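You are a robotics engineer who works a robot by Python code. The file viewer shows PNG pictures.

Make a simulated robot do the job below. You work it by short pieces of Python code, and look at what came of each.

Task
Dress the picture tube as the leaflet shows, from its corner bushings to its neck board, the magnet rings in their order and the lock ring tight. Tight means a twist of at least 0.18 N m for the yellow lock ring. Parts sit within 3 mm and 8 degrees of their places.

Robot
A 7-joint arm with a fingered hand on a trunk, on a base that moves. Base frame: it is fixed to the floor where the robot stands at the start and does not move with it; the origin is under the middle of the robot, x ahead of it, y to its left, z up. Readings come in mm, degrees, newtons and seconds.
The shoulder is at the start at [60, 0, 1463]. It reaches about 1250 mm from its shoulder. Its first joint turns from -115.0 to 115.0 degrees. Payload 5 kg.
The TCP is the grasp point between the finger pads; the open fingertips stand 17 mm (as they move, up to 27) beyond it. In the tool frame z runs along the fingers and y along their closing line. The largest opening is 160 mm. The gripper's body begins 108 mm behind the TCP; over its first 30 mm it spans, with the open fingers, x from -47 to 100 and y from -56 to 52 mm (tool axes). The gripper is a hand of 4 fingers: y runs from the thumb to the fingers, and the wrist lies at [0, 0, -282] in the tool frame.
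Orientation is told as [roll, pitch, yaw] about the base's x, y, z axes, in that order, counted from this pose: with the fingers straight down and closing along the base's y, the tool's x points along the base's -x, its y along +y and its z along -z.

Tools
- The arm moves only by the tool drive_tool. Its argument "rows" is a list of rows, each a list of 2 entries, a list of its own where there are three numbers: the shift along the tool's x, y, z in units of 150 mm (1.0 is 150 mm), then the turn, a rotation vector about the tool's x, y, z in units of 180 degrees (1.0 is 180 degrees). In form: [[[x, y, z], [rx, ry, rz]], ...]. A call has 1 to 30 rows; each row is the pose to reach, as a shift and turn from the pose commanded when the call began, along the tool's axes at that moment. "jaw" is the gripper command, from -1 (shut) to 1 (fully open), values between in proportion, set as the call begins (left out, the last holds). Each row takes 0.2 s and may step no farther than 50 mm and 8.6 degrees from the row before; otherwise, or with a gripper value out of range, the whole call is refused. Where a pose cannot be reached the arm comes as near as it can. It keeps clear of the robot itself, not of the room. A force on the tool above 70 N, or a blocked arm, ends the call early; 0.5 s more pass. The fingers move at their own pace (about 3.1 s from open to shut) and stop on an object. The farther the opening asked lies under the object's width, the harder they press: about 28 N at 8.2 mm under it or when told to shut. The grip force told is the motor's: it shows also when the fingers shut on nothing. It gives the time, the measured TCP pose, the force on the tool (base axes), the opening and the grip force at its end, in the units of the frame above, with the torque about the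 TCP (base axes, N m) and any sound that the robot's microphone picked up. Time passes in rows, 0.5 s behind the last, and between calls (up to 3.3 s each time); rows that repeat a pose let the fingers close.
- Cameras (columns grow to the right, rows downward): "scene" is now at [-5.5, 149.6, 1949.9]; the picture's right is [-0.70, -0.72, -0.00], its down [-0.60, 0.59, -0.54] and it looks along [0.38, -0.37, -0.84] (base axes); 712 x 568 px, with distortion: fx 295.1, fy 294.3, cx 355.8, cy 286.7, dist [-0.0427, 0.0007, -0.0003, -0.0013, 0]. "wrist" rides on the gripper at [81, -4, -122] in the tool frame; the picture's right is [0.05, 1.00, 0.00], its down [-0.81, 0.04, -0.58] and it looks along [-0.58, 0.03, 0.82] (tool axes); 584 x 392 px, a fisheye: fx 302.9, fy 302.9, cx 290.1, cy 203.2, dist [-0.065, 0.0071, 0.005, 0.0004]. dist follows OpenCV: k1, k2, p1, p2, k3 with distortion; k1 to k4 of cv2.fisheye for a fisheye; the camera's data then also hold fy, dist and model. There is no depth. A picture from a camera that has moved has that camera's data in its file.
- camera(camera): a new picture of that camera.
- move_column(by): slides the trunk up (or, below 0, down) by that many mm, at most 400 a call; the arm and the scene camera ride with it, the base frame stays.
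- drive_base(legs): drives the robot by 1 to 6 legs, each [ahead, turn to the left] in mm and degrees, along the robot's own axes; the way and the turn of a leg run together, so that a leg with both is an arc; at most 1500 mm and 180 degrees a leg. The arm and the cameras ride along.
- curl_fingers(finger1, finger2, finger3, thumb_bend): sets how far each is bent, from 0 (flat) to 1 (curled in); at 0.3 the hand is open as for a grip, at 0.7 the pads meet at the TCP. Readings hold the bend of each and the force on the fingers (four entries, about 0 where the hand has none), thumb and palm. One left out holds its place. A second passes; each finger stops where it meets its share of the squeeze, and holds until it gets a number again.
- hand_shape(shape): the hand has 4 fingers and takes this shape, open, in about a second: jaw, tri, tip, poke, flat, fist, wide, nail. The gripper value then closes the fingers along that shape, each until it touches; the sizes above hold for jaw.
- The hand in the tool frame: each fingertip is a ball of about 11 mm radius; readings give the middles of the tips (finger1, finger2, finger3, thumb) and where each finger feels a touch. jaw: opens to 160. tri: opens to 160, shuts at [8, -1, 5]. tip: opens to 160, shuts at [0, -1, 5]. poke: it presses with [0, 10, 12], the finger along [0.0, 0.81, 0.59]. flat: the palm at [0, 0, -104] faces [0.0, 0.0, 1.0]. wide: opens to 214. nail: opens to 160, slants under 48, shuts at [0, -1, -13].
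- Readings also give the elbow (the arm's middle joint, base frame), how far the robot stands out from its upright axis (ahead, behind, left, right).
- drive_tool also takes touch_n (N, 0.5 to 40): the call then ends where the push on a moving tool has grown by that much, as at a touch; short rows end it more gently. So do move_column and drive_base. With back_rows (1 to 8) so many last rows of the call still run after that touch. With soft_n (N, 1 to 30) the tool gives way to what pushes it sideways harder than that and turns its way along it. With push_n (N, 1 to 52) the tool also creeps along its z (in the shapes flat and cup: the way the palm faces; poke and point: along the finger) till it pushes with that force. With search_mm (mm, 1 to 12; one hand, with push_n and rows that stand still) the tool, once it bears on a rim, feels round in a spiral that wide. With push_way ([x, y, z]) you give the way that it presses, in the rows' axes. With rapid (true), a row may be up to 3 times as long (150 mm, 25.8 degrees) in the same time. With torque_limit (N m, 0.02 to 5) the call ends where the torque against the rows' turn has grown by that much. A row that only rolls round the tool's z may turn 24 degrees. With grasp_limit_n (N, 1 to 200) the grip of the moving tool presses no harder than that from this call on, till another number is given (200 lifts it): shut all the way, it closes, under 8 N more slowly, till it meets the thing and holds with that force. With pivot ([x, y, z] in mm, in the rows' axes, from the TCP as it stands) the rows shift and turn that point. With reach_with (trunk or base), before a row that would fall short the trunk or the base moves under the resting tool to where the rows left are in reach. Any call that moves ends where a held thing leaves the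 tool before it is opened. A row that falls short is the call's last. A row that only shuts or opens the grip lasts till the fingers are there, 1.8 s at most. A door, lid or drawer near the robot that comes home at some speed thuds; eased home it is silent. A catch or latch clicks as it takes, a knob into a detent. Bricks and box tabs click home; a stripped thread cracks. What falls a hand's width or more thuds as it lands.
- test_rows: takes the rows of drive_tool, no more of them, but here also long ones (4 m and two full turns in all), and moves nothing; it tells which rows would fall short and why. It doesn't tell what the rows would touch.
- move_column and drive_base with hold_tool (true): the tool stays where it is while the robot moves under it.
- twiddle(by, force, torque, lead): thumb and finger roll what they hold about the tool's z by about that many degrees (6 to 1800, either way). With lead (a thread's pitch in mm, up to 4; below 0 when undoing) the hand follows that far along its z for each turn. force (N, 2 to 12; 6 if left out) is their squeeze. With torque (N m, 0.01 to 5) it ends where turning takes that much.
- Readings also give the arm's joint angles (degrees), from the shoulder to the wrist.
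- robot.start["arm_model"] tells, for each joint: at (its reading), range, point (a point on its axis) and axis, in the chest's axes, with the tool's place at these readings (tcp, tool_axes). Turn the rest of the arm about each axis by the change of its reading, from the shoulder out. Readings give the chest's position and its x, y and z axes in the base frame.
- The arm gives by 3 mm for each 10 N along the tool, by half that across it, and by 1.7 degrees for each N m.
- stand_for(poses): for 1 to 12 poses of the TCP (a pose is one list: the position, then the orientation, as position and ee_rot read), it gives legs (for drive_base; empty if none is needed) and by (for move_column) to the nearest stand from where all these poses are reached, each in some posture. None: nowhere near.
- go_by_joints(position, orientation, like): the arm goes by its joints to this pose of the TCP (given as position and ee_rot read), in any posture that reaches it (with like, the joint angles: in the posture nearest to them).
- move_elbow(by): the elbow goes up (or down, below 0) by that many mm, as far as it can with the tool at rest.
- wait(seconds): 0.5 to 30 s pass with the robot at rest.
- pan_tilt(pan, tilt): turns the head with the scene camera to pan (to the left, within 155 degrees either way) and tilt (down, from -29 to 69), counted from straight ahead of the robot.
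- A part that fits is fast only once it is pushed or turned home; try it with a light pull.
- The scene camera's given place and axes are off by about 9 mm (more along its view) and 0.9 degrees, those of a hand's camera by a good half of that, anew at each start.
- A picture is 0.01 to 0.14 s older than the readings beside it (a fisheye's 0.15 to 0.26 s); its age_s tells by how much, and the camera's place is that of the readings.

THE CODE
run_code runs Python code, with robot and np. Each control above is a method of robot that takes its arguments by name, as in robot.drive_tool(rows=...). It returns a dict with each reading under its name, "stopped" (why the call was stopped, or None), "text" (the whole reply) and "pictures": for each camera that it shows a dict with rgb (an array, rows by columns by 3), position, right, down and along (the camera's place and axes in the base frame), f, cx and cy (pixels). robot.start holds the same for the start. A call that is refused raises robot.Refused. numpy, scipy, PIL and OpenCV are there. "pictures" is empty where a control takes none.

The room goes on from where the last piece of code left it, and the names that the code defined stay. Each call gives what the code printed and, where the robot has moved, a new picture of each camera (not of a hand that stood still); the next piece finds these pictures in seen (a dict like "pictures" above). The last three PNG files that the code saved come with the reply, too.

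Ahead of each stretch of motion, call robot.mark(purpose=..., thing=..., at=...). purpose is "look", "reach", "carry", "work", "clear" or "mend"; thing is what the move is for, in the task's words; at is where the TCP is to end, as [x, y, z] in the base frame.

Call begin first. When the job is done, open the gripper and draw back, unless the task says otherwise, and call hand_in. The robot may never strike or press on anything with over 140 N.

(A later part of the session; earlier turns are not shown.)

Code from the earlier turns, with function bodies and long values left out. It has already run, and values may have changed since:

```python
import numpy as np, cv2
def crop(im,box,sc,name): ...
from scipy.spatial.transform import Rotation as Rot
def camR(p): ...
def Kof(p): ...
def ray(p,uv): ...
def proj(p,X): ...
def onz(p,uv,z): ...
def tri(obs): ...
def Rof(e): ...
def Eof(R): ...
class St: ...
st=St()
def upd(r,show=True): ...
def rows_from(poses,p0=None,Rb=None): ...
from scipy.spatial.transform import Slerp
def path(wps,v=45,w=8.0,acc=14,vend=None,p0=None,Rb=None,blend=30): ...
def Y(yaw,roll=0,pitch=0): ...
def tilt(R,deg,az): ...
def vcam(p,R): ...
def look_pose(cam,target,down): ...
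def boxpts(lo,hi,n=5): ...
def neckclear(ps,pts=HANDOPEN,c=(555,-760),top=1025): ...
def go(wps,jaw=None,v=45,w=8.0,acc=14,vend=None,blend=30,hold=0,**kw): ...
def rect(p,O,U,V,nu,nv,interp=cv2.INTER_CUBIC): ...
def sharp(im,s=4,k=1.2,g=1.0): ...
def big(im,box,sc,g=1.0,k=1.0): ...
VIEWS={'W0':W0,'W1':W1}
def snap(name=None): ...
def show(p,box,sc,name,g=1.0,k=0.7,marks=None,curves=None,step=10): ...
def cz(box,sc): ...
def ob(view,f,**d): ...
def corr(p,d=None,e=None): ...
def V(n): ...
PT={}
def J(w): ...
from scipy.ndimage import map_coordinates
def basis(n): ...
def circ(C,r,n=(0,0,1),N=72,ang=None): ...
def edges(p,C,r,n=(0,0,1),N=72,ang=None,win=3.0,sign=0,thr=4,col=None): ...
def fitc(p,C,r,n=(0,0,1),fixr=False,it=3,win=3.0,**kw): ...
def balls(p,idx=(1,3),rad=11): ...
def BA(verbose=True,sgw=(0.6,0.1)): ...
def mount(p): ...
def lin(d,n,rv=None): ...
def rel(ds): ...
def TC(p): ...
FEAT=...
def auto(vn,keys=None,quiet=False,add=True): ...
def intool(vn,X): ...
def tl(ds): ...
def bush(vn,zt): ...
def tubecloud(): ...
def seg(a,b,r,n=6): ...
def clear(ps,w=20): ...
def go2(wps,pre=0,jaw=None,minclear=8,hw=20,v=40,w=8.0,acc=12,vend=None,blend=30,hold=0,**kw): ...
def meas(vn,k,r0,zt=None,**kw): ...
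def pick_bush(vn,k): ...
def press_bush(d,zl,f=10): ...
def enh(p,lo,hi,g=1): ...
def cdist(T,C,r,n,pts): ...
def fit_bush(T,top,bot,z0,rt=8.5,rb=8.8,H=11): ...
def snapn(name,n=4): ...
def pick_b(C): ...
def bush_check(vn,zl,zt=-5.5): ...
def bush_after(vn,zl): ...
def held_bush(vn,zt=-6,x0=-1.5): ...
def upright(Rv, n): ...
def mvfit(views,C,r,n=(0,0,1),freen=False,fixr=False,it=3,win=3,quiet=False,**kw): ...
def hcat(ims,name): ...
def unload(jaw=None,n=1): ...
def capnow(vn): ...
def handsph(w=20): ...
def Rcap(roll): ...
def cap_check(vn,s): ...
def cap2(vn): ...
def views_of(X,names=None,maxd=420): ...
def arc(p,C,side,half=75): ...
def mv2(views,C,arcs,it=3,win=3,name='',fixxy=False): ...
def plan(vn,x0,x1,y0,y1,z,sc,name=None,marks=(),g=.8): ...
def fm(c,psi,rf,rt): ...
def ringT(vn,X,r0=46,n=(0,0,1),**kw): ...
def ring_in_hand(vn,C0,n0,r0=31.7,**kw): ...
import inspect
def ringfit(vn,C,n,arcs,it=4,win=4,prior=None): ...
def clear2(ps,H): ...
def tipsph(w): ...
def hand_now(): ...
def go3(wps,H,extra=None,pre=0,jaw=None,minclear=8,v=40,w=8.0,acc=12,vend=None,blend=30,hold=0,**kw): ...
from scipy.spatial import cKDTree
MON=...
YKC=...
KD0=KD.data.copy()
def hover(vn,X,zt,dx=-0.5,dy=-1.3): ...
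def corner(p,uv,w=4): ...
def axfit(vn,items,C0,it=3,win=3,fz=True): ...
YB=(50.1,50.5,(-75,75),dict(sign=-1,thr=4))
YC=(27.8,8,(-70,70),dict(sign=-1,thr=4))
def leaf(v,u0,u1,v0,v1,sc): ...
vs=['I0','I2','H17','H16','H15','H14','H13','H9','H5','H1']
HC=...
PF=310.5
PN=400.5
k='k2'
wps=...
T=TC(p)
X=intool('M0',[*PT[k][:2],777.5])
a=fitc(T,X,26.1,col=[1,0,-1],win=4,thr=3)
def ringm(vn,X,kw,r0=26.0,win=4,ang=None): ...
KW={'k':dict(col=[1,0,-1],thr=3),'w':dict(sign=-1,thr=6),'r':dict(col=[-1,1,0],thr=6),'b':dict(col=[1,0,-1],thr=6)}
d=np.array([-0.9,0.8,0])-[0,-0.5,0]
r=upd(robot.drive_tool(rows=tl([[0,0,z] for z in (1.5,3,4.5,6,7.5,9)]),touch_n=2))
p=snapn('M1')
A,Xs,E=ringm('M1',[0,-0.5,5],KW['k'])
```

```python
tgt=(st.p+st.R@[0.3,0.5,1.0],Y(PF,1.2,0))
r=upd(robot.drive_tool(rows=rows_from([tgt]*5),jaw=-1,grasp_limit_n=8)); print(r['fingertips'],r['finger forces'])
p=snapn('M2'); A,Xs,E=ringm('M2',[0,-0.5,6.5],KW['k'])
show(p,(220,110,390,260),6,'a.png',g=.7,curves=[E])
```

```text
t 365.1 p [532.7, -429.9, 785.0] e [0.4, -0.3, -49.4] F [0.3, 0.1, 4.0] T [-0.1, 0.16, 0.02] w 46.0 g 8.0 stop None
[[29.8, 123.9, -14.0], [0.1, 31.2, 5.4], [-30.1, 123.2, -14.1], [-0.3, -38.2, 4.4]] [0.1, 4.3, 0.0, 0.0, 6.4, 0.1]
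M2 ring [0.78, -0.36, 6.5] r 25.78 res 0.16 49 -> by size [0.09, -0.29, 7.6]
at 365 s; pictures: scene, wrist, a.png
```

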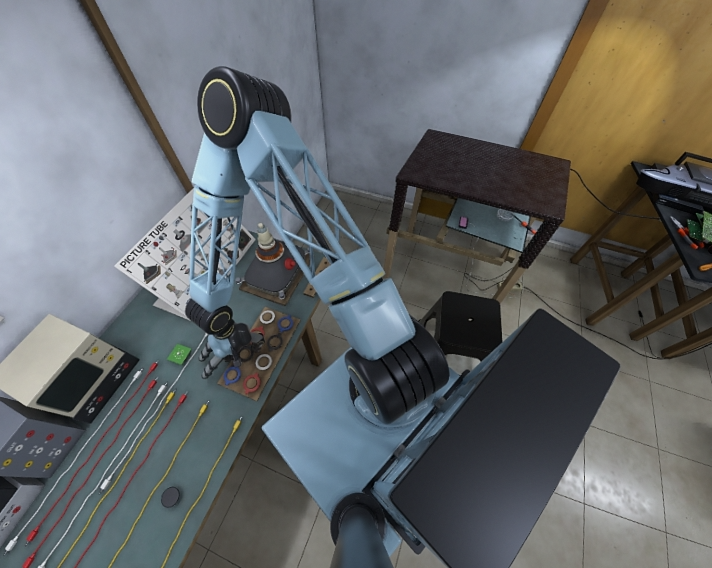

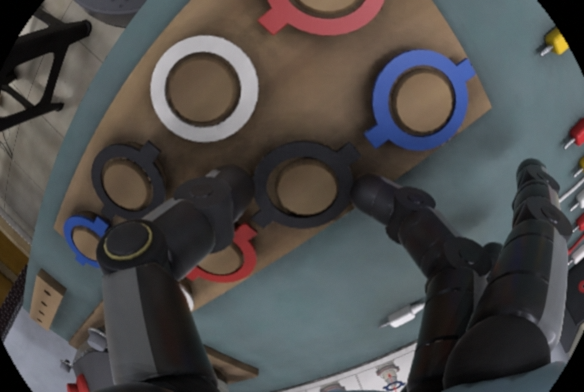

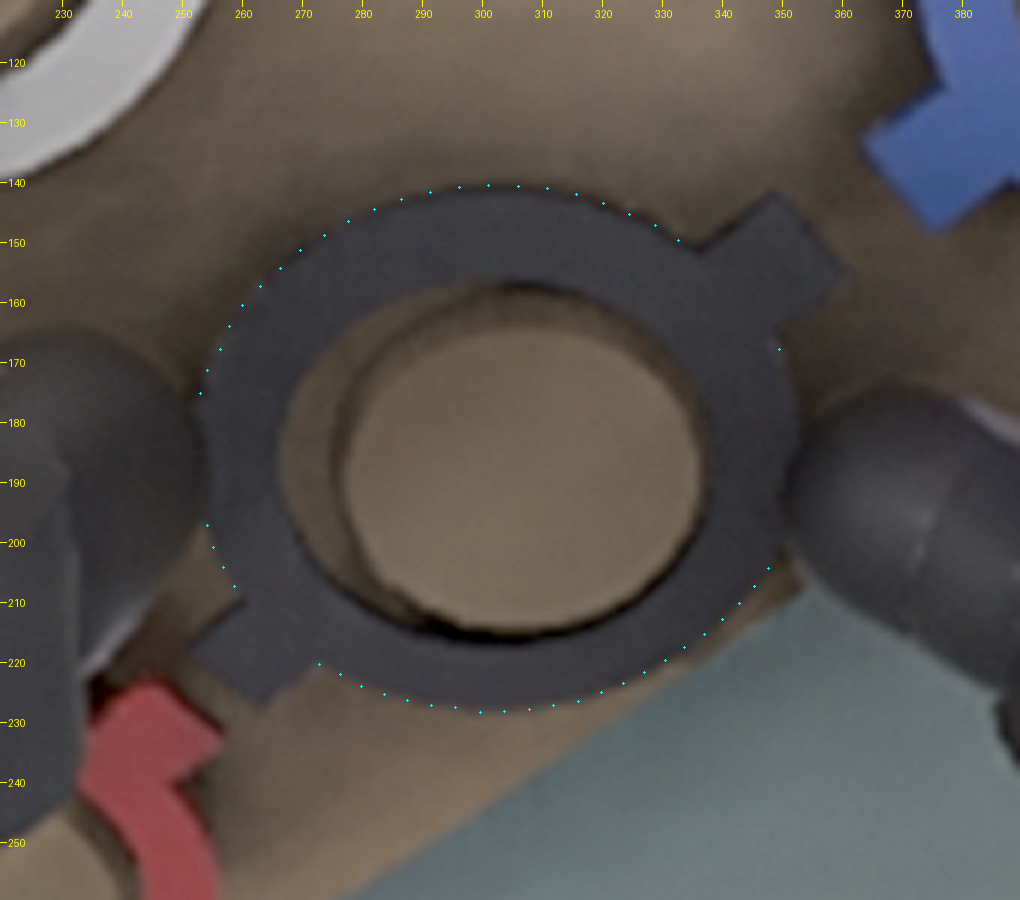

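```python
robot.mark(purpose='carry',thing='black magnet ring',at=[573,-774,970])
r=upd(robot.drive_tool(rows=rel([[0,0,2],[0,0,5],[0,0,9],[0,0,13]]))); print(r['fingertips'],r['finger forces'])
p=snapn('M3')
def ring5(vn,C,n,kw,win=3,tab=(45,225)):
    "pose of the held ring from its outer rim (tabs and pads left out) "
    free=[(a0,a1) for a0,a1 in ((-70,tab[0]-16),(tab[0]+16,74),(108,tab[1]-16),(tab[1]+16,252))] if tab[0]==45 else [(-30,72),(-74,-60),(106,120),(150,252)]
    return ringfit(vn,C,n,[(26.0,0,a,kw) for a in free],win=win)
T,C,n,Es=ring5('M3',[0,-0.4,7.5],[0,0,1],KW['k'])
show(p,(220,110,390,260),6,'a.png',g=.7,curves=Es)
```

```text
t 366.4 p [534.5, -430.4, 797.9] e [0.9, -0.3, -49.6] F [0.2, 0.2, -0.6] T [0.02, -0.03, -0.03] w 45.4 g 7.4 stop None
[[30.0, 97.2, 3.4], [0.7, 31.2, 6.3], [-29.9, 99.3, 3.2], [0.0, -37.3, 4.5]] [0.0, 7.3, 0.0, 0.0, 7.0, 0.0]
M3 [-0.6 -1.5  8.9] [-0.018, -0.007, 1.0] 0.17 [30, 26, 10, 22]
at 366 s; pictures: scene, wrist, a.png
```

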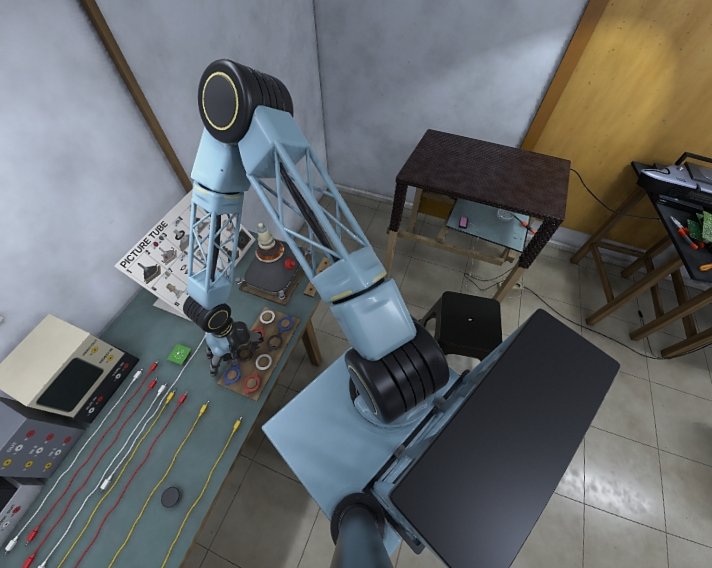

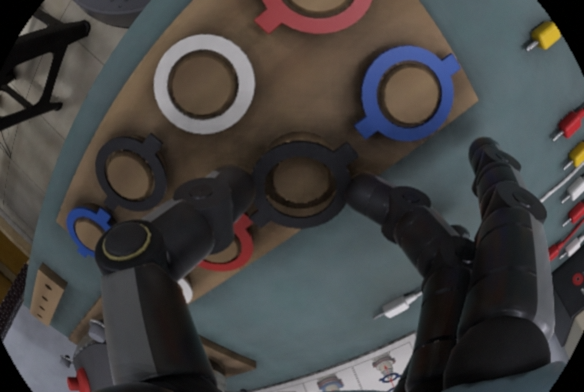

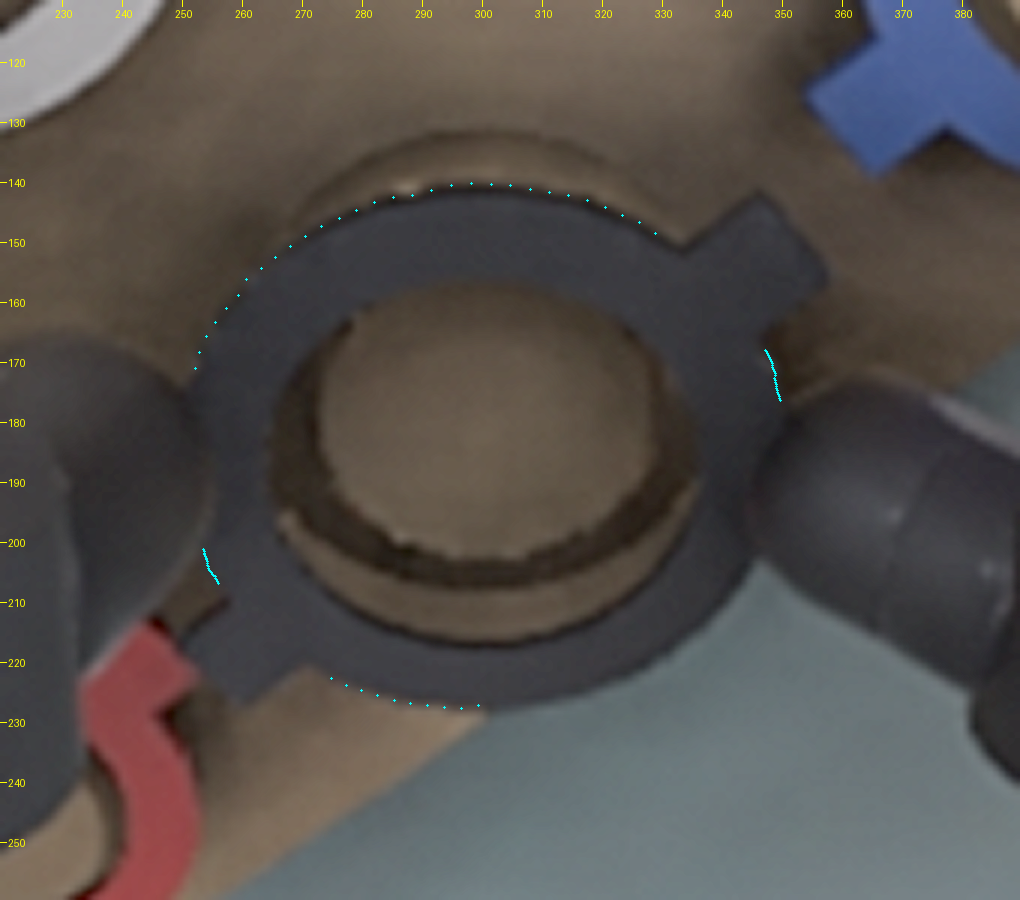

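```python
r=upd(robot.wait(seconds=2)); print(r['fingertips'],r['finger forces'])
p=snapn('M4'); T,C,n,Es=ring5('M4',C,n,KW['k'])
show(p,(220,110,390,260),6,'a.png',g=.7,curves=Es)
```

```text
t 368.4 p [534.5, -430.2, 797.6] e [0.9, -0.3, -49.6] F [-1.0, 0.2, 0.1] T [-0.02, 0.04, 0.0] w 45.4 g 8.3 stop None
[[29.8, 95.1, 4.1], [0.7, 31.2, 6.3], [-29.4, 96.9, 3.9], [0.0, -37.3, 4.5]] [0.0, 7.2, 0.0, 0.0, 7.0, 0.1]
M4 [-0.9 -1.6  9.5] [-0.024, -0.014, 1.0] 0.08 [30, 28, 10, 17]
at 368 s; pictures: scene, wrist, a.png
```

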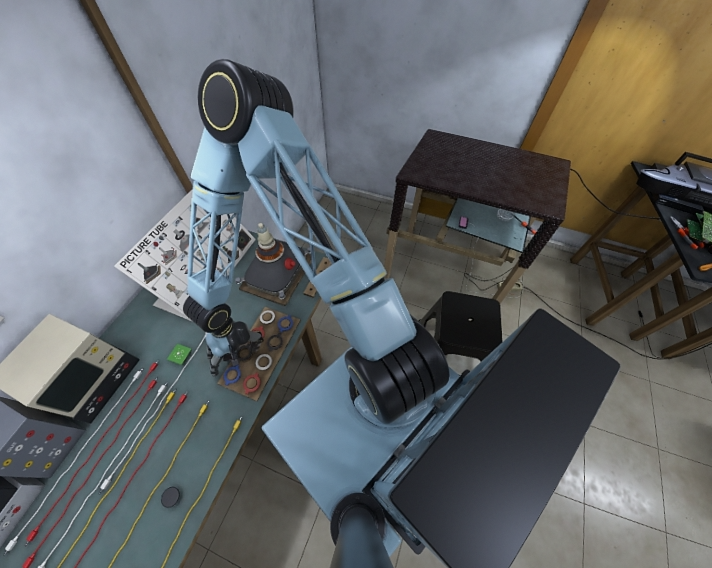

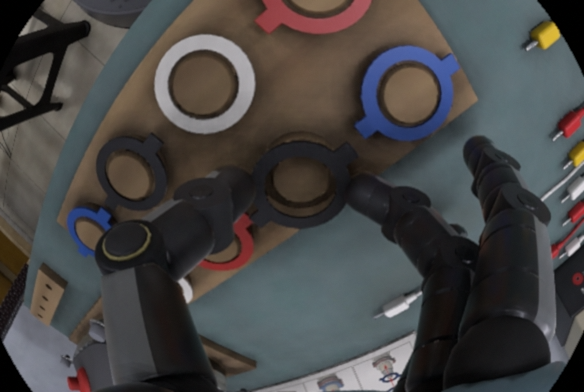

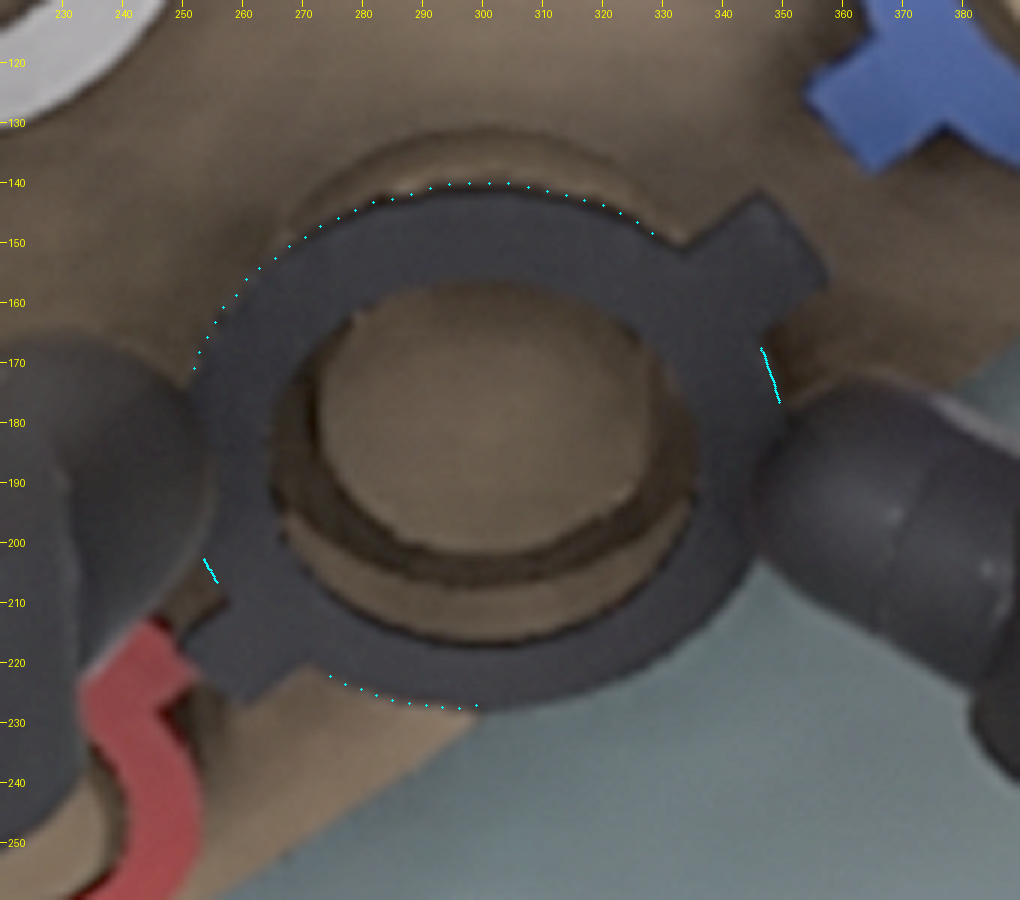

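```python
def shift(v1,v2,box):
    x0,y0,x1,y1=box; f=lambda v:(lambda g:cv2.GaussianBlur((g[...,0]-g[...,2])+0.3*g.mean(2),(0,0),0.8))(VIEWS[v]['rgb'].astype(np.float32))[y0:y1,x0:x1]
    Wm=np.eye(2,3,dtype=np.float32); cv2.findTransformECC(f(v1),f(v2),Wm,cv2.MOTION_TRANSLATION,(3,100,1e-5),None,1); return Wm[:,2].round(2).tolist()
print(shift('M3','M4',(330,135,362,170)),shift('M3','M4',(252,212,280,232)))
def tabang(vn,C,n,a0,w=5.0):
    "direction of the tabs in the tool frame, from their four side edges"
    p=VIEWS[vn]; T=TC(p); u,v,nn=basis(n); im=cv2.GaussianBlur(p['rgb'].astype(float),(0,0),0.6)
    def score(a):
        s=0
        for sg in (0,180):
            e=np.cos(np.radians(a+sg))*u+np.sin(np.radians(a+sg))*v; t=np.cross(nn,e)
            for side in (-1,1):
                P=np.array([C+e*rr+t*side*w for rr in np.arange(27.5,33.1,.5)])
                q1=proj(T,P+t*side*.8); q0=proj(T,P-t*side*.8)
                g=np.stack([map_coordinates(im[...,k],q1[:,::-1].T,order=1)-map_coordinates(im[...,k],q0[:,::-1].T,order=1) for k in range(3)],1)
                s+=np.sqrt(np.linalg.norm(g.mean(0)))
        return s
    A=np.arange(a0-15,a0+15,.25); S=[score(a) for a in A]; a=A[int(np.argmax(S))]
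    e=p['tR']@(np.cos(np.radians(a))*u+np.sin(np.radians(a))*v); az=np.degrees(np.arctan2(e[1],e[0]))%180
    return a,round(az,1)
print(tabang('M0',np.array([-0.9,0.8,33.9]),[0,0,1],45),tabang('M4',C,n,45))
```

```text
[0.0, 0.03999999910593033] [-0.15000000596046448, -0.15000000596046448]
(np.float64(44.25), np.float64(86.2)) (np.float64(46.0), np.float64(84.4))
at 368 s; pictures: none, as the robot has not moved
```

```python
class Cm: pass
Cm.p=st.p.copy(); Cm.R=Y(PF-0.05,1.0,-0.1)
def dt(poses,g=0.3,**kw):
    r=upd(robot.drive_tool(rows=rows_from(poses,Cm.p,Cm.R),**kw))
    if r['stopped'] or 'push_n' in kw: Cm.p=np.r_[poses[-1][0][:2],st.p[2]-0.3*max(0,r['ft_force'][2])*('push_n' in kw)]; Cm.R=poses[-1][1]
    else: Cm.p,Cm.R=np.array(poses[-1][0],float),poses[-1][1]
    if np.linalg.norm(r['ft_force'])<2:
        Cm.p=Cm.p+g*(st.p-Cm.p); Cm.R=Cm.R@Rot.from_rotvec(g*0.7*Rot.from_matrix(Cm.R.T@st.R).as_rotvec()).as_matrix()
    ex=[l for l in r['text'].split('\n') if 'sound' in l or 'short' in l]
    print('   ff',r['finger forces'],ex if ex else ''); return r
def go4(wps,H,extra=None,pre=0,minclear=6,v=44,w=8.0,acc=13,vend=5,blend=20,hold=0,skip=0,**kw):
    ps=path(wps,v=v,w=w,acc=acc,vend=vend,blend=blend,p0=Cm.p,Rb=Cm.R)
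    P=([(Cm.p,Cm.R)]+ps)[:len(ps)+1-skip]; dn=[((a[0]+b[0])/2,b[1]) for a,b in zip(P[:-1],P[1:])]+P[1:]
    c=clear2(dn,H); c2=clear2(dn,extra) if extra is not None else None; print('rows',len(ps)+pre+hold,'clear',c,c2)
    assert c[0]>=minclear and (c2 is None or c2[0]>=minclear)
    return dt([(Cm.p,Cm.R)]*pre+ps+[ps[-1]]*hold,**kw)
AX=np.array([572.9,-774.5])
MR=np.c_[circ([0,-1,9],31,N=20),np.full(20,3.)]
def carry_ring(C,R,zend=1026):
    xy=AX-(R@C)[:2]; p0=Cm.p; u=(p0[:2]-xy); u/=np.linalg.norm(u)
    wps=[(p0+[0,0,35],Cm.R),(np.r_[xy+u*110,1040],R),(np.r_[xy+u*25,1056],R),(np.r_[xy,1050],R),(np.r_[xy,zend],R)]
    return go4(wps,tipsph(48),MR,v=42,acc=12,vend=5,blend=13,skip=2)
C=np.array([-0.6,-1.5,8.5])
r=carry_ring(C,Y(PF+0.5,0.5,0)); print(r['joint angles'])
p=snapn('M5'); T=TC(p); nt=st.R.T@[0,0,-1.]
T,C2,n2,Es2=ring5('M5',C,[0,0,1],dict(thr=4),win=2)
Ca,Es=axfit('M5',[YB,YC],[0,0,st.p[2]-942])
show(p,(220,40,390,260),5,'a.png',g=.7,curves=Es+Es2)
```

```text
rows 15 clear (np.float64(19.8), 12, [0.0, -37.0, 4.0, 13.0]) (np.float64(17.8), 11, [-25.0, -19.0, 9.0, 3.0])
t 371.7 p [572.6, -770.3, 1024.5] e [0.5, 0.0, -48.9] F [-1.0, -0.8, -0.6] T [0.0, -0.01, 0.03] w 45.2 g 7.1 stop None
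   ff [0.0, 7.1, 0.0, 0.0, 6.8, 0.0] 
[51.6, 49.0, 61.8, 105.7, -50.8, 58.1, -39.2]
M5 [-1.  -1.8  9.5] [-0.031, 0.025, 1.0] 0.15 [24, 29, 30, 29]
M5 axis [-2.9, -2.48, 83.41] res 0.14 [40, 40]
at 372 s; pictures: scene, wrist, a.png
```

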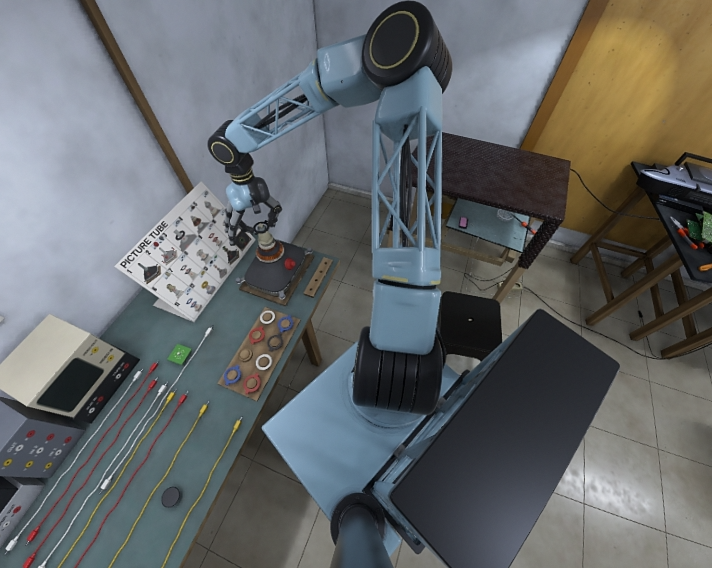

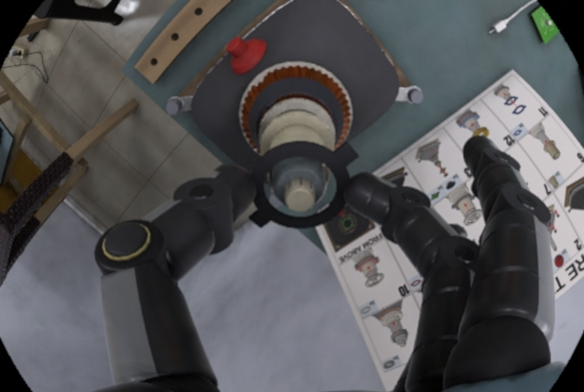

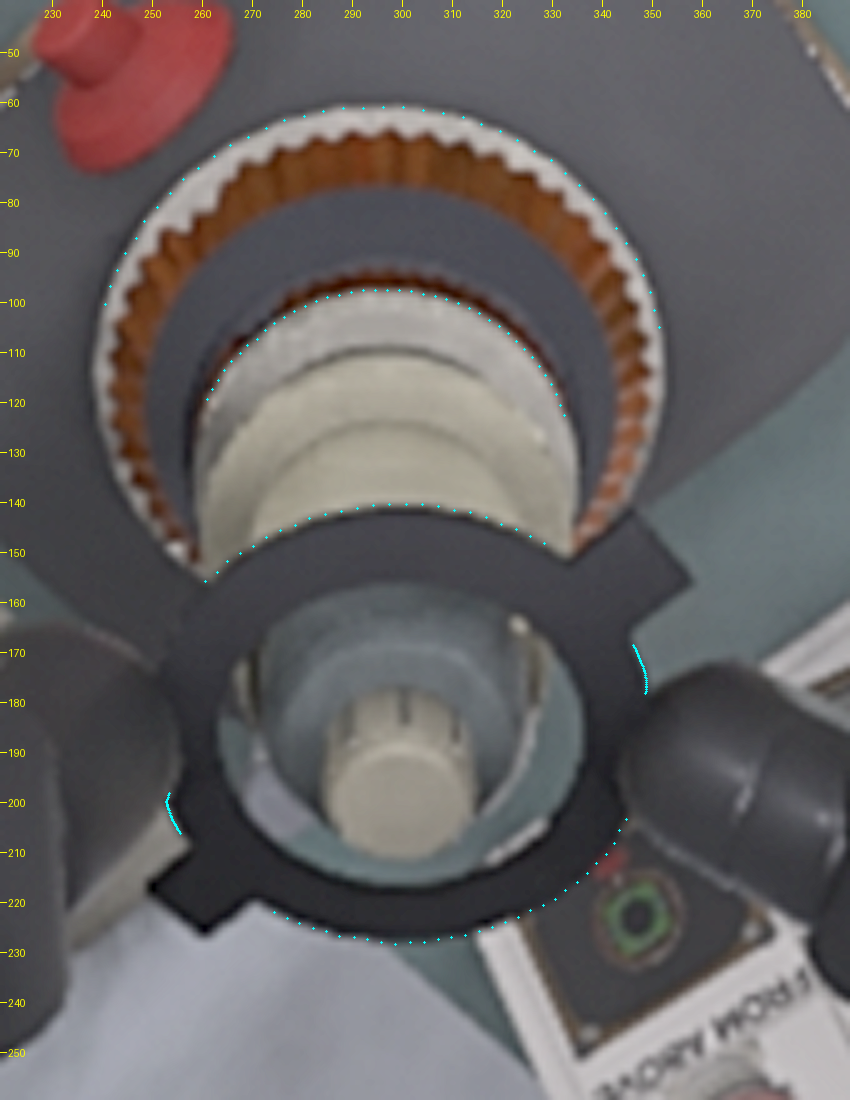

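```python
print(onz(T,(299.7,200),st.p[2]-1024))
d=st.R@[-1.6,-0.3,0]; d[2]=0
r=dt([(Cm.p+d+[0,0,-5],Cm.R),(Cm.p+d+[0,0,1012.5-st.p[2]],Cm.R)])
p=snapn('M6'); T=TC(p); nt=st.R.T@[0,0,-1.]
Ca,Es=axfit('M6',[YB,YC],[-1,-2,st.p[2]-942])
Cs=Ca-nt*(14.5+41)
show(p,(240,100,370,250),7,'a.png',g=.7,curves=[proj(T,circ(Cs,17.3,nt)),proj(T,circ(C2,18.2))])
print(Cs)
```

```text
[-2.4 -1.7  0.5]
t 372.5 p [574.2, -773.2, 1012.1] e [0.5, -0.1, -48.9] F [-0.2, 0.0, 0.0] T [0.01, -0.01, 0.01] w 45.2 g 8.2 stop None
   ff [0.1, 7.1, 0.0, 0.0, 6.7, 0.0] 
M6 axis [-0.89, -2.84, 70.71] res 0.12 [40, 40]
[-1.  -2.4 15.2]
at 372 s; pictures: scene, wrist, a.png
```

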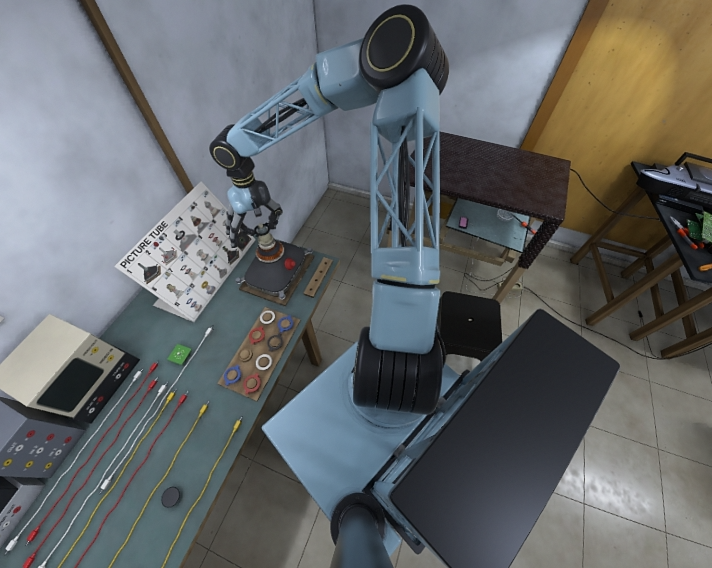

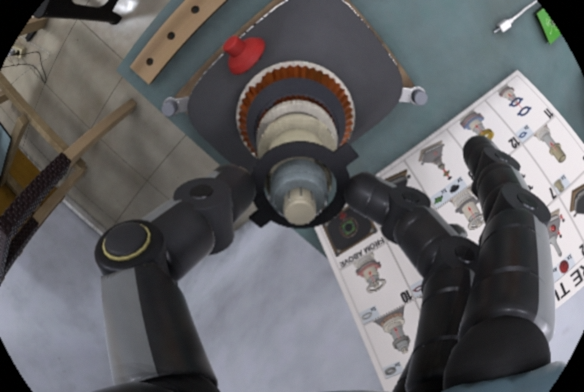

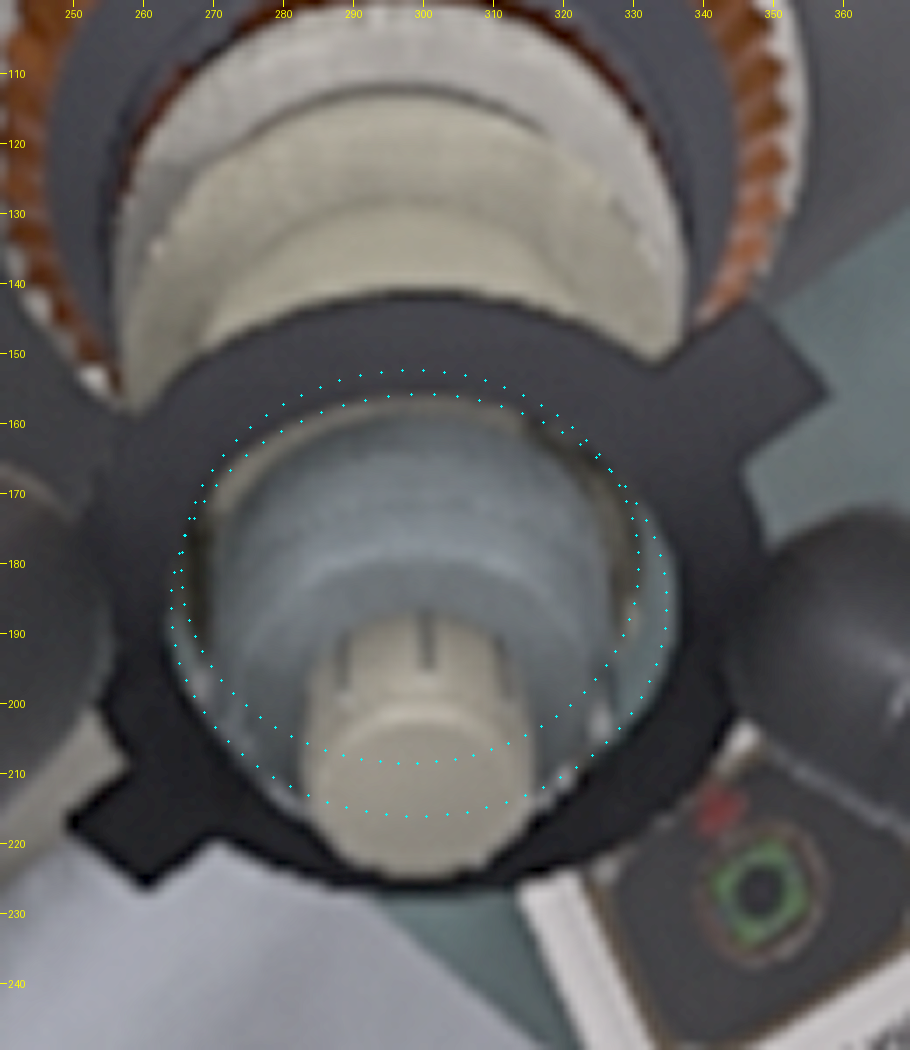

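```python
d=st.R@[-0.5,-0.8,0]; d[2]=0; z0=st.p[2]
r=dt([(Cm.p+d+[0,0,-z],Cm.R) for z in (1.5,4,7,11,16,21,26,31,35,38,40,42,44)],touch_n=1.8)
p=snapn('M7'); T=TC(p); nt=st.R.T@[0,0,-1.]
Ca,Es=axfit('M7',[YB,YC],[-1,-2,st.p[2]-942])
T,C2,n2,Es2=ring5('M7',C,[0,0,1],dict(thr=4),win=2)
show(p,(230,100,380,250),7,'a.png',g=.7,curves=Es2)
```

```text
t 373.9 p [574.3, -774.3, 1007.0] e [0.6, -0.1, -48.9] F [-0.7, 2.1, 0.2] T [-0.02, -0.04, 0.01] w 45.2 g 7.8 stop stopped in row 4: the force on the tool changed by as much as was asked; the commanded pose now lies on the row's line, as far along as the tool got
   ff [0.0, 7.5, 0.0, 0.0, 6.3, 0.1] 
M7 axis [-0.52, -1.32, 64.56] res 0.13 [40, 40]
M7 [-1.5 -1.6 10.3] [-0.048, 0.009, 1.0] 0.16 [26, 30, 22, 28]
at 374 s; pictures: scene, wrist, a.png
```

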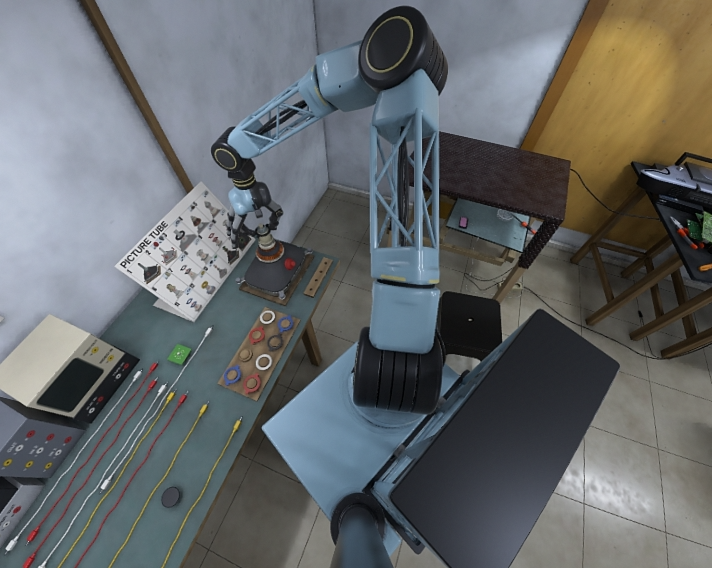

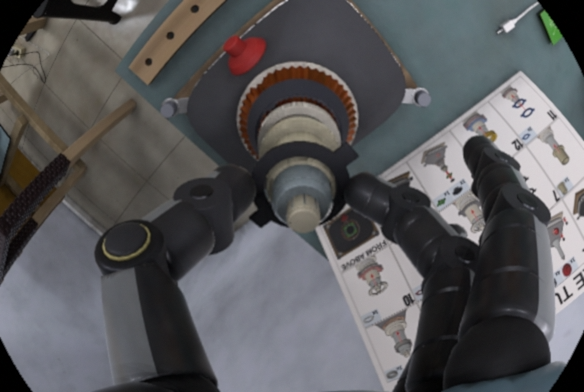

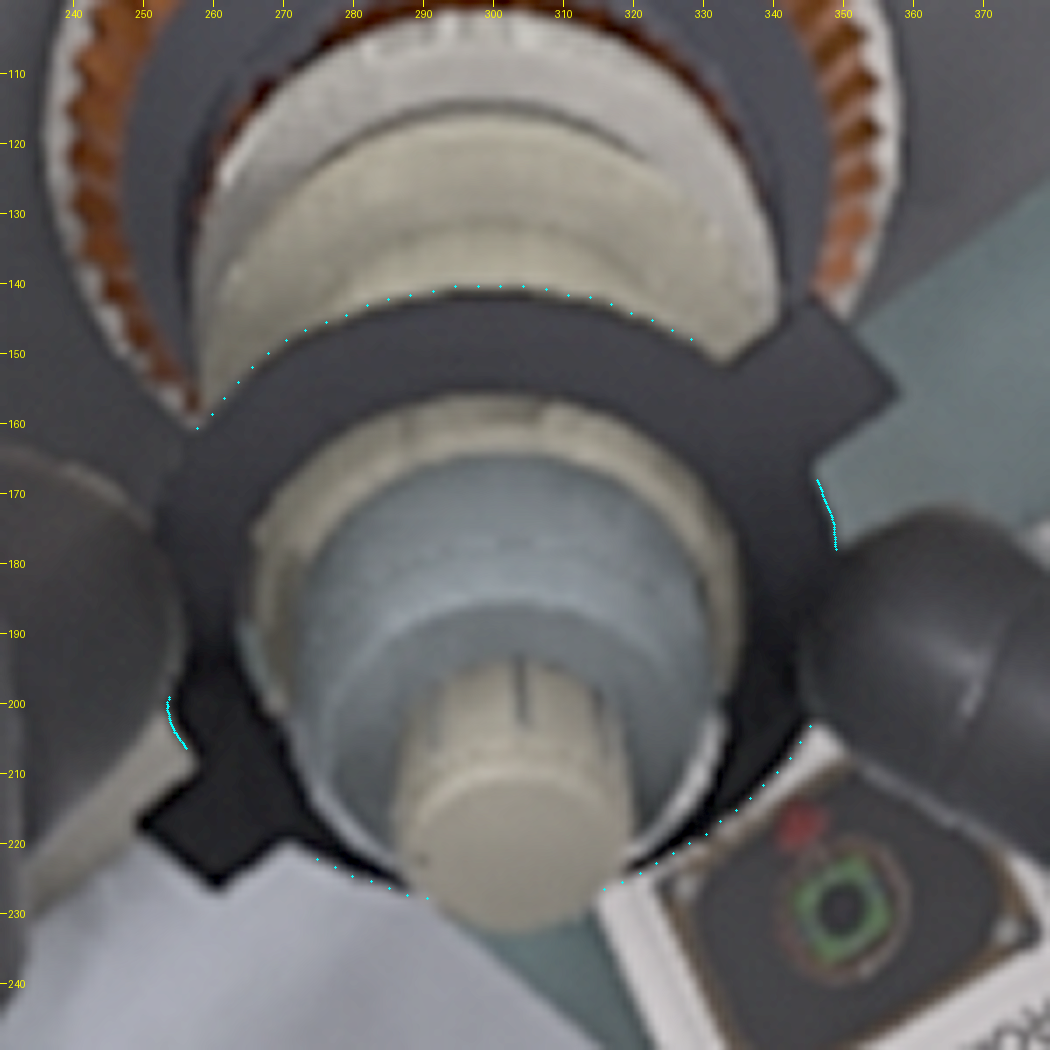

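```python
d=st.R@[0.6,0.5,0]; d[2]=0
r=dt([(Cm.p+d+[0,0,-z],Cm.R) for z in (1,4,9,14,19,24,28,31,33,35,37,39)],touch_n=2.5)
p=snapn('M8'); T=TC(p); nt=st.R.T@[0,0,-1.]
Ca,Es=axfit('M8',[YB,YC],[-1,-2,st.p[2]-942])
T,C2,n2,Es2=ring5('M8',C,[0,0,1],dict(thr=4),win=2)
show(p,(230,100,380,250),7,'a.png',g=.7,curves=Es2)
```

```text
t 376.8 p [573.3, -773.5, 972.6] e [0.5, -0.1, -48.9] F [-0.3, 0.6, 0.2] T [0.0, 0.03, 0.02] w 45.1 g 7.8 stop stopped in row 12: the force on the tool changed by as much as was asked; the commanded pose now lies on the row's line, as far along as the tool got
   ff [0.0, 7.3, 0.0, 0.0, 7.0, 0.0] 
M8 axis [-0.97, -1.61, 30.12] res 0.14 [40, 38]
M8 [-1.7 -1.4  9.5] [-0.049, 0.002, 1.0] 0.1 [30, 27, 4, 29]
at 377 s; pictures: scene, wrist, a.png
```

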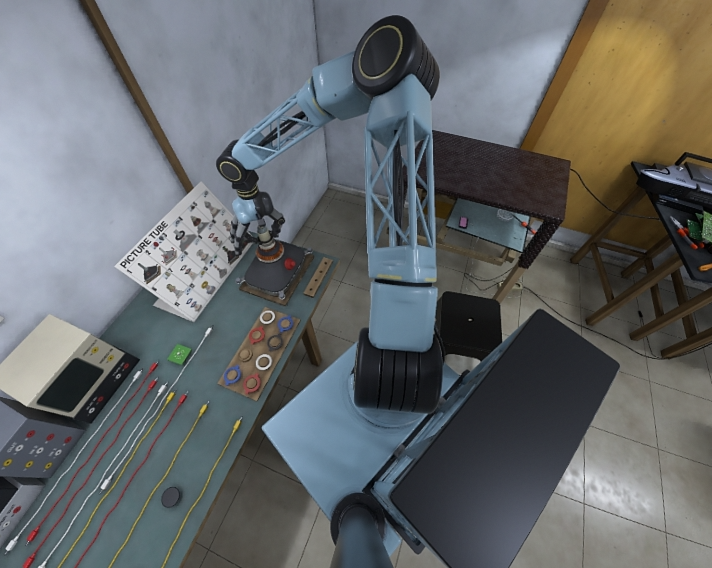

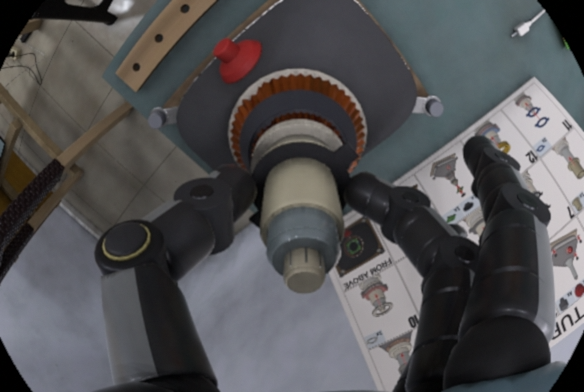

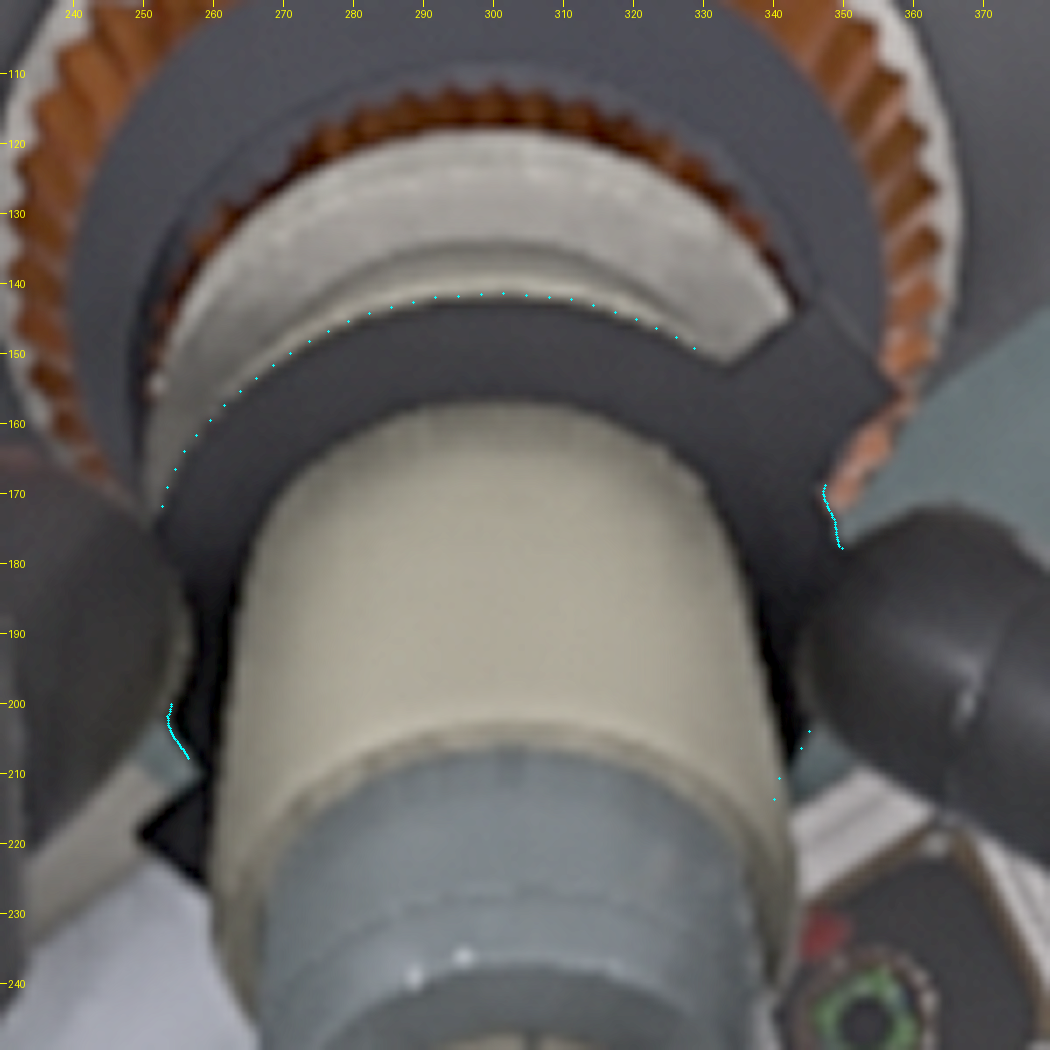

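```python
print('tabs',tabang('M8',C2,n2,45))
def to_ring(k,psi,name,exit_az,pre=2,jaw=64):
    robot.mark(purpose='reach',thing=name,at=[*PT[k][:2].round(1),784])
    p0=Cm.p; e=np.array([np.cos(np.radians(exit_az)),np.sin(np.radians(exit_az)),0]); R=Y(psi,1.0,0)
    sl=Slerp([0,1],Rot.from_matrix([Cm.R,R])); Rm=lambda t:sl(t).as_matrix()
    P1=np.r_[p0[:2],max(p0[2]+14,990)]; P2=P1+e*62+[0,0,6]; tgt=np.r_[PT[k][:2],812.]
    u=P2-tgt; u[2]=0; u/=np.linalg.norm(u)
    wps=[(P1,Cm.R),(P2,Rm(0.08)),(tgt+u*45+[0,0,75],Rm(0.88)),(tgt+[0,0,30],R),(tgt,R)]
    r=go4(wps,tipsph(jaw-2),pre=pre,jaw=J(jaw),v=46,acc=13,vend=6,blend=14,minclear=4); print(r['joint angles']); return r
def see_ring(vn,k):
    p=snapn(vn); auto(vn,quiet=True); BA(False); X=intool(vn,[*PT[k][:2],777.0]); A,Xs,E=ringm(vn,X,KW[k[0]])
    show(p,(220,90,390,240),5,'a.png',g=.7,curves=[E]); return A,Xs
r=to_ring('k1',PN,'black magnet ring',130)
A,Xs=see_ring('N0','k1')
```

```text
tabs (np.float64(45.75), np.float64(85.3))
rows 18 clear (np.float64(3.7), 0, [0.0, -44.0, 4.0, 13.0]) None
Traceback (most recent call last):
  File "code182", line 13, in <module>
    r=to_ring('k1',PN,'black magnet ring',130)
  File "code182", line 9, in to_ring
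    r=go4(wps,tipsph(jaw-2),pre=pre,jaw=J(jaw),v=46,acc=13,vend=6,blend=14,minclear=4); print(r['joint angles']); return r
  File "code178", line 15, in go4
    assert c[0]>=minclear and (c2 is None or c2[0]>=minclear)
           ^^^^^^^^^^^^^^^^^^^^^^^^^^^^^^^^^^^^^^^^^^^^^^^^^^
AssertionError
at 377 s; pictures: none, as the robot has not moved
```

```python
def to_ring(k,psi,name,exit_az,pre=2,jaw=66):
    robot.mark(purpose='reach',thing=name,at=[*PT[k][:2].round(1),784])
    p0=Cm.p; e=np.array([np.cos(np.radians(exit_az)),np.sin(np.radians(exit_az)),0]); R=Y(psi,1.0,0)
    sl=Slerp([0,1],Rot.from_matrix([Cm.R,R])); Rm=lambda t:sl(t).as_matrix()
    P1=np.r_[p0[:2],max(p0[2]+18,992)]; P2=P1+e*62+[0,0,6]; tgt=np.r_[PT[k][:2],812.]
    u=P2-tgt; u[2]=0; u/=np.linalg.norm(u)
    wps=[(P1,Cm.R),(P2,Rm(0.08)),(tgt+u*45+[0,0,75],Rm(0.88)),(tgt+[0,0,30],R),(tgt,R)]
    ps=path(wps,v=46,acc=13,vend=6,blend=14,p0=Cm.p,Rb=Cm.R); cs=[float(clear2([q],tipsph(jaw))[0]) for q in ps]; print(cs[:8],min(cs[3:])); assert min(cs)>4
    r=go4(wps,tipsph(jaw),pre=pre,jaw=J(jaw),v=46,acc=13,vend=6,blend=14,minclear=3); print(r['joint angles']); return r
r=to_ring('k1',PN,'black magnet ring',130)
A,Xs=see_ring('N0','k1')
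```

```text
[7.3, 14.5, 32.1, 38.8, 47.1, 54.7, 62.7, 73.3] 38.8
rows 18 clear (np.float64(5.7), 0, [0.0, -46.0, 4.0, 13.0]) None
t 381.8 p [455.4, -496.4, 811.5] e [1.1, 0.0, 40.6] F [0.6, -0.6, 0.0] T [0.02, -0.01, -0.02] w 65.9 g 0.1 stop None
   ff [0.0, 0.0, 0.1, 0.1, 0.0, 0.1] 
[36.7, 62.8, 53.3, 137.8, -95.6, 45.5, -66.6]
N0 ring [-0.99, -0.82, 35.34] r 26.04 res 0.11 64 -> by size [-0.85, -0.83, 35.08]
at 382 s; pictures: scene, wrist, a.png
```

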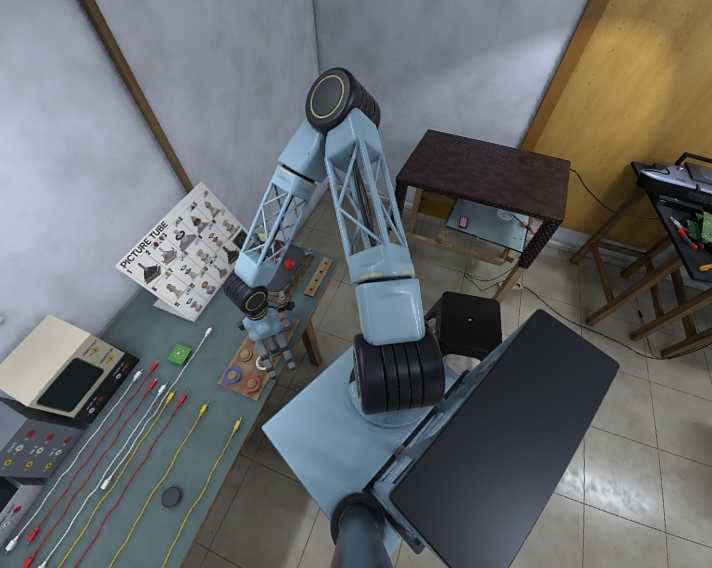

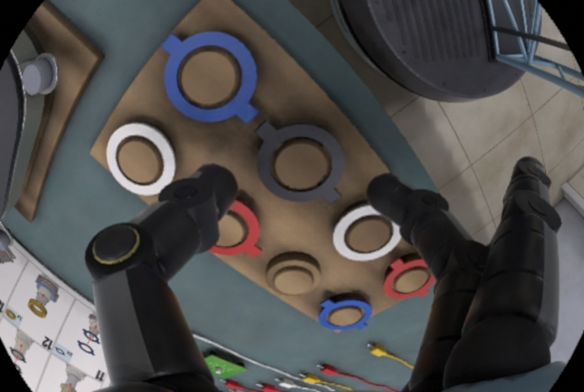

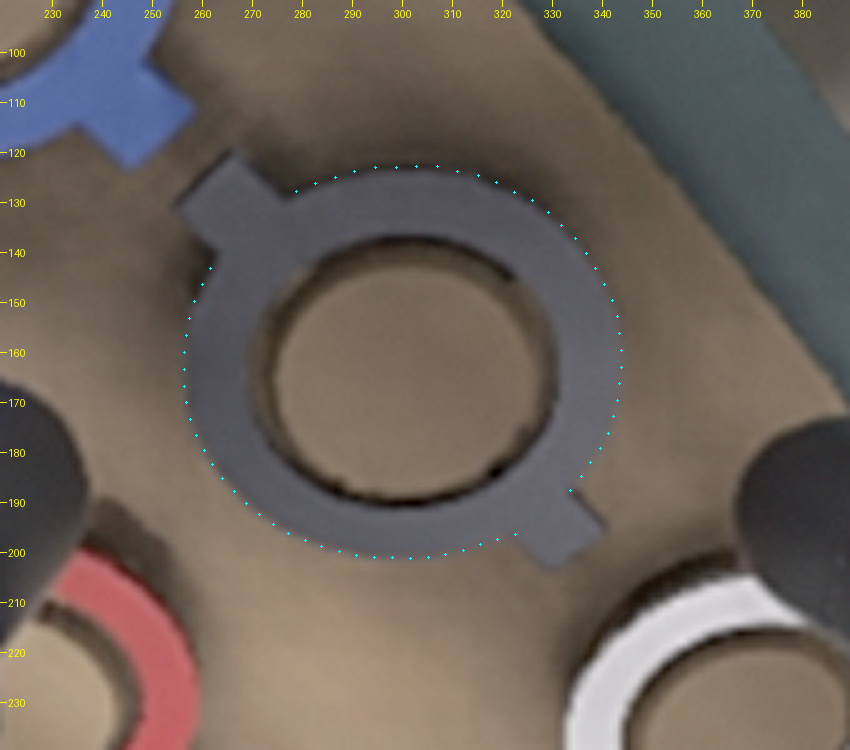

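```python
def grab(vn,k,Xs,force=8,zt=7.3):
    d=np.r_[Xs[:2]-[-0.2,-1.0],0]; D=Xs[2]-zt
    zs=[5,10,15,D-8,D-5,D-3,D-1.5,D,D+1.2,D+2.2]
    r=dt([(Cm.p+Cm.R@(d*min(1,(i+1)/2)+[0,0,z]),Cm.R) for i,z in enumerate(zs)],touch_n=2.0,g=0)
    r=dt([(Cm.p+Cm.R@[0,0,0.5],Cm.R)]*5,jaw=-1,grasp_limit_n=force,g=0); print(r['fingertips'])
    p=snapn(vn); A,X2,E=ringm(vn,[0,-1,zt],KW[k[0]]); FEAT.pop(k,None)
    show(p,(220,110,390,260),5,'a.png',g=.7,curves=[E]); return X2
X2=grab('N1','k1',Xs)
```

```text
t 384.3 p [454.9, -495.0, 785.2] e [1.0, 0.0, 40.5] F [0.1, 0.0, 0.8] T [-0.04, -0.05, -0.01] w 65.8 g 0.1 stop stopped in row 10: the force on the tool changed by as much as was asked; the commanded pose now lies on the row's line, as far along as the tool got
   ff [0.0, 0.0, 0.1, 0.0, 0.9, 0.0] 
t 386.4 p [455.2, -495.4, 785.4] e [0.8, 0.0, 40.6] F [0.0, -0.5, 2.4] T [-0.07, -0.05, 0.0] w 45.8 g 8.2 stop None
   ff [0.0, 7.0, 0.1, 0.0, 9.0, 0.1] 
[[29.8, 107.5, -0.4], [0.0, 30.4, 6.5], [-30.5, 103.3, 1.4], [0.2, -38.2, 4.2]]
N1 ring [0.31, -1.87, 7.29] r 25.92 res 0.12 48 -> by size [0.07, -1.85, 7.68]
at 386 s; pictures: scene, wrist, a.png
```

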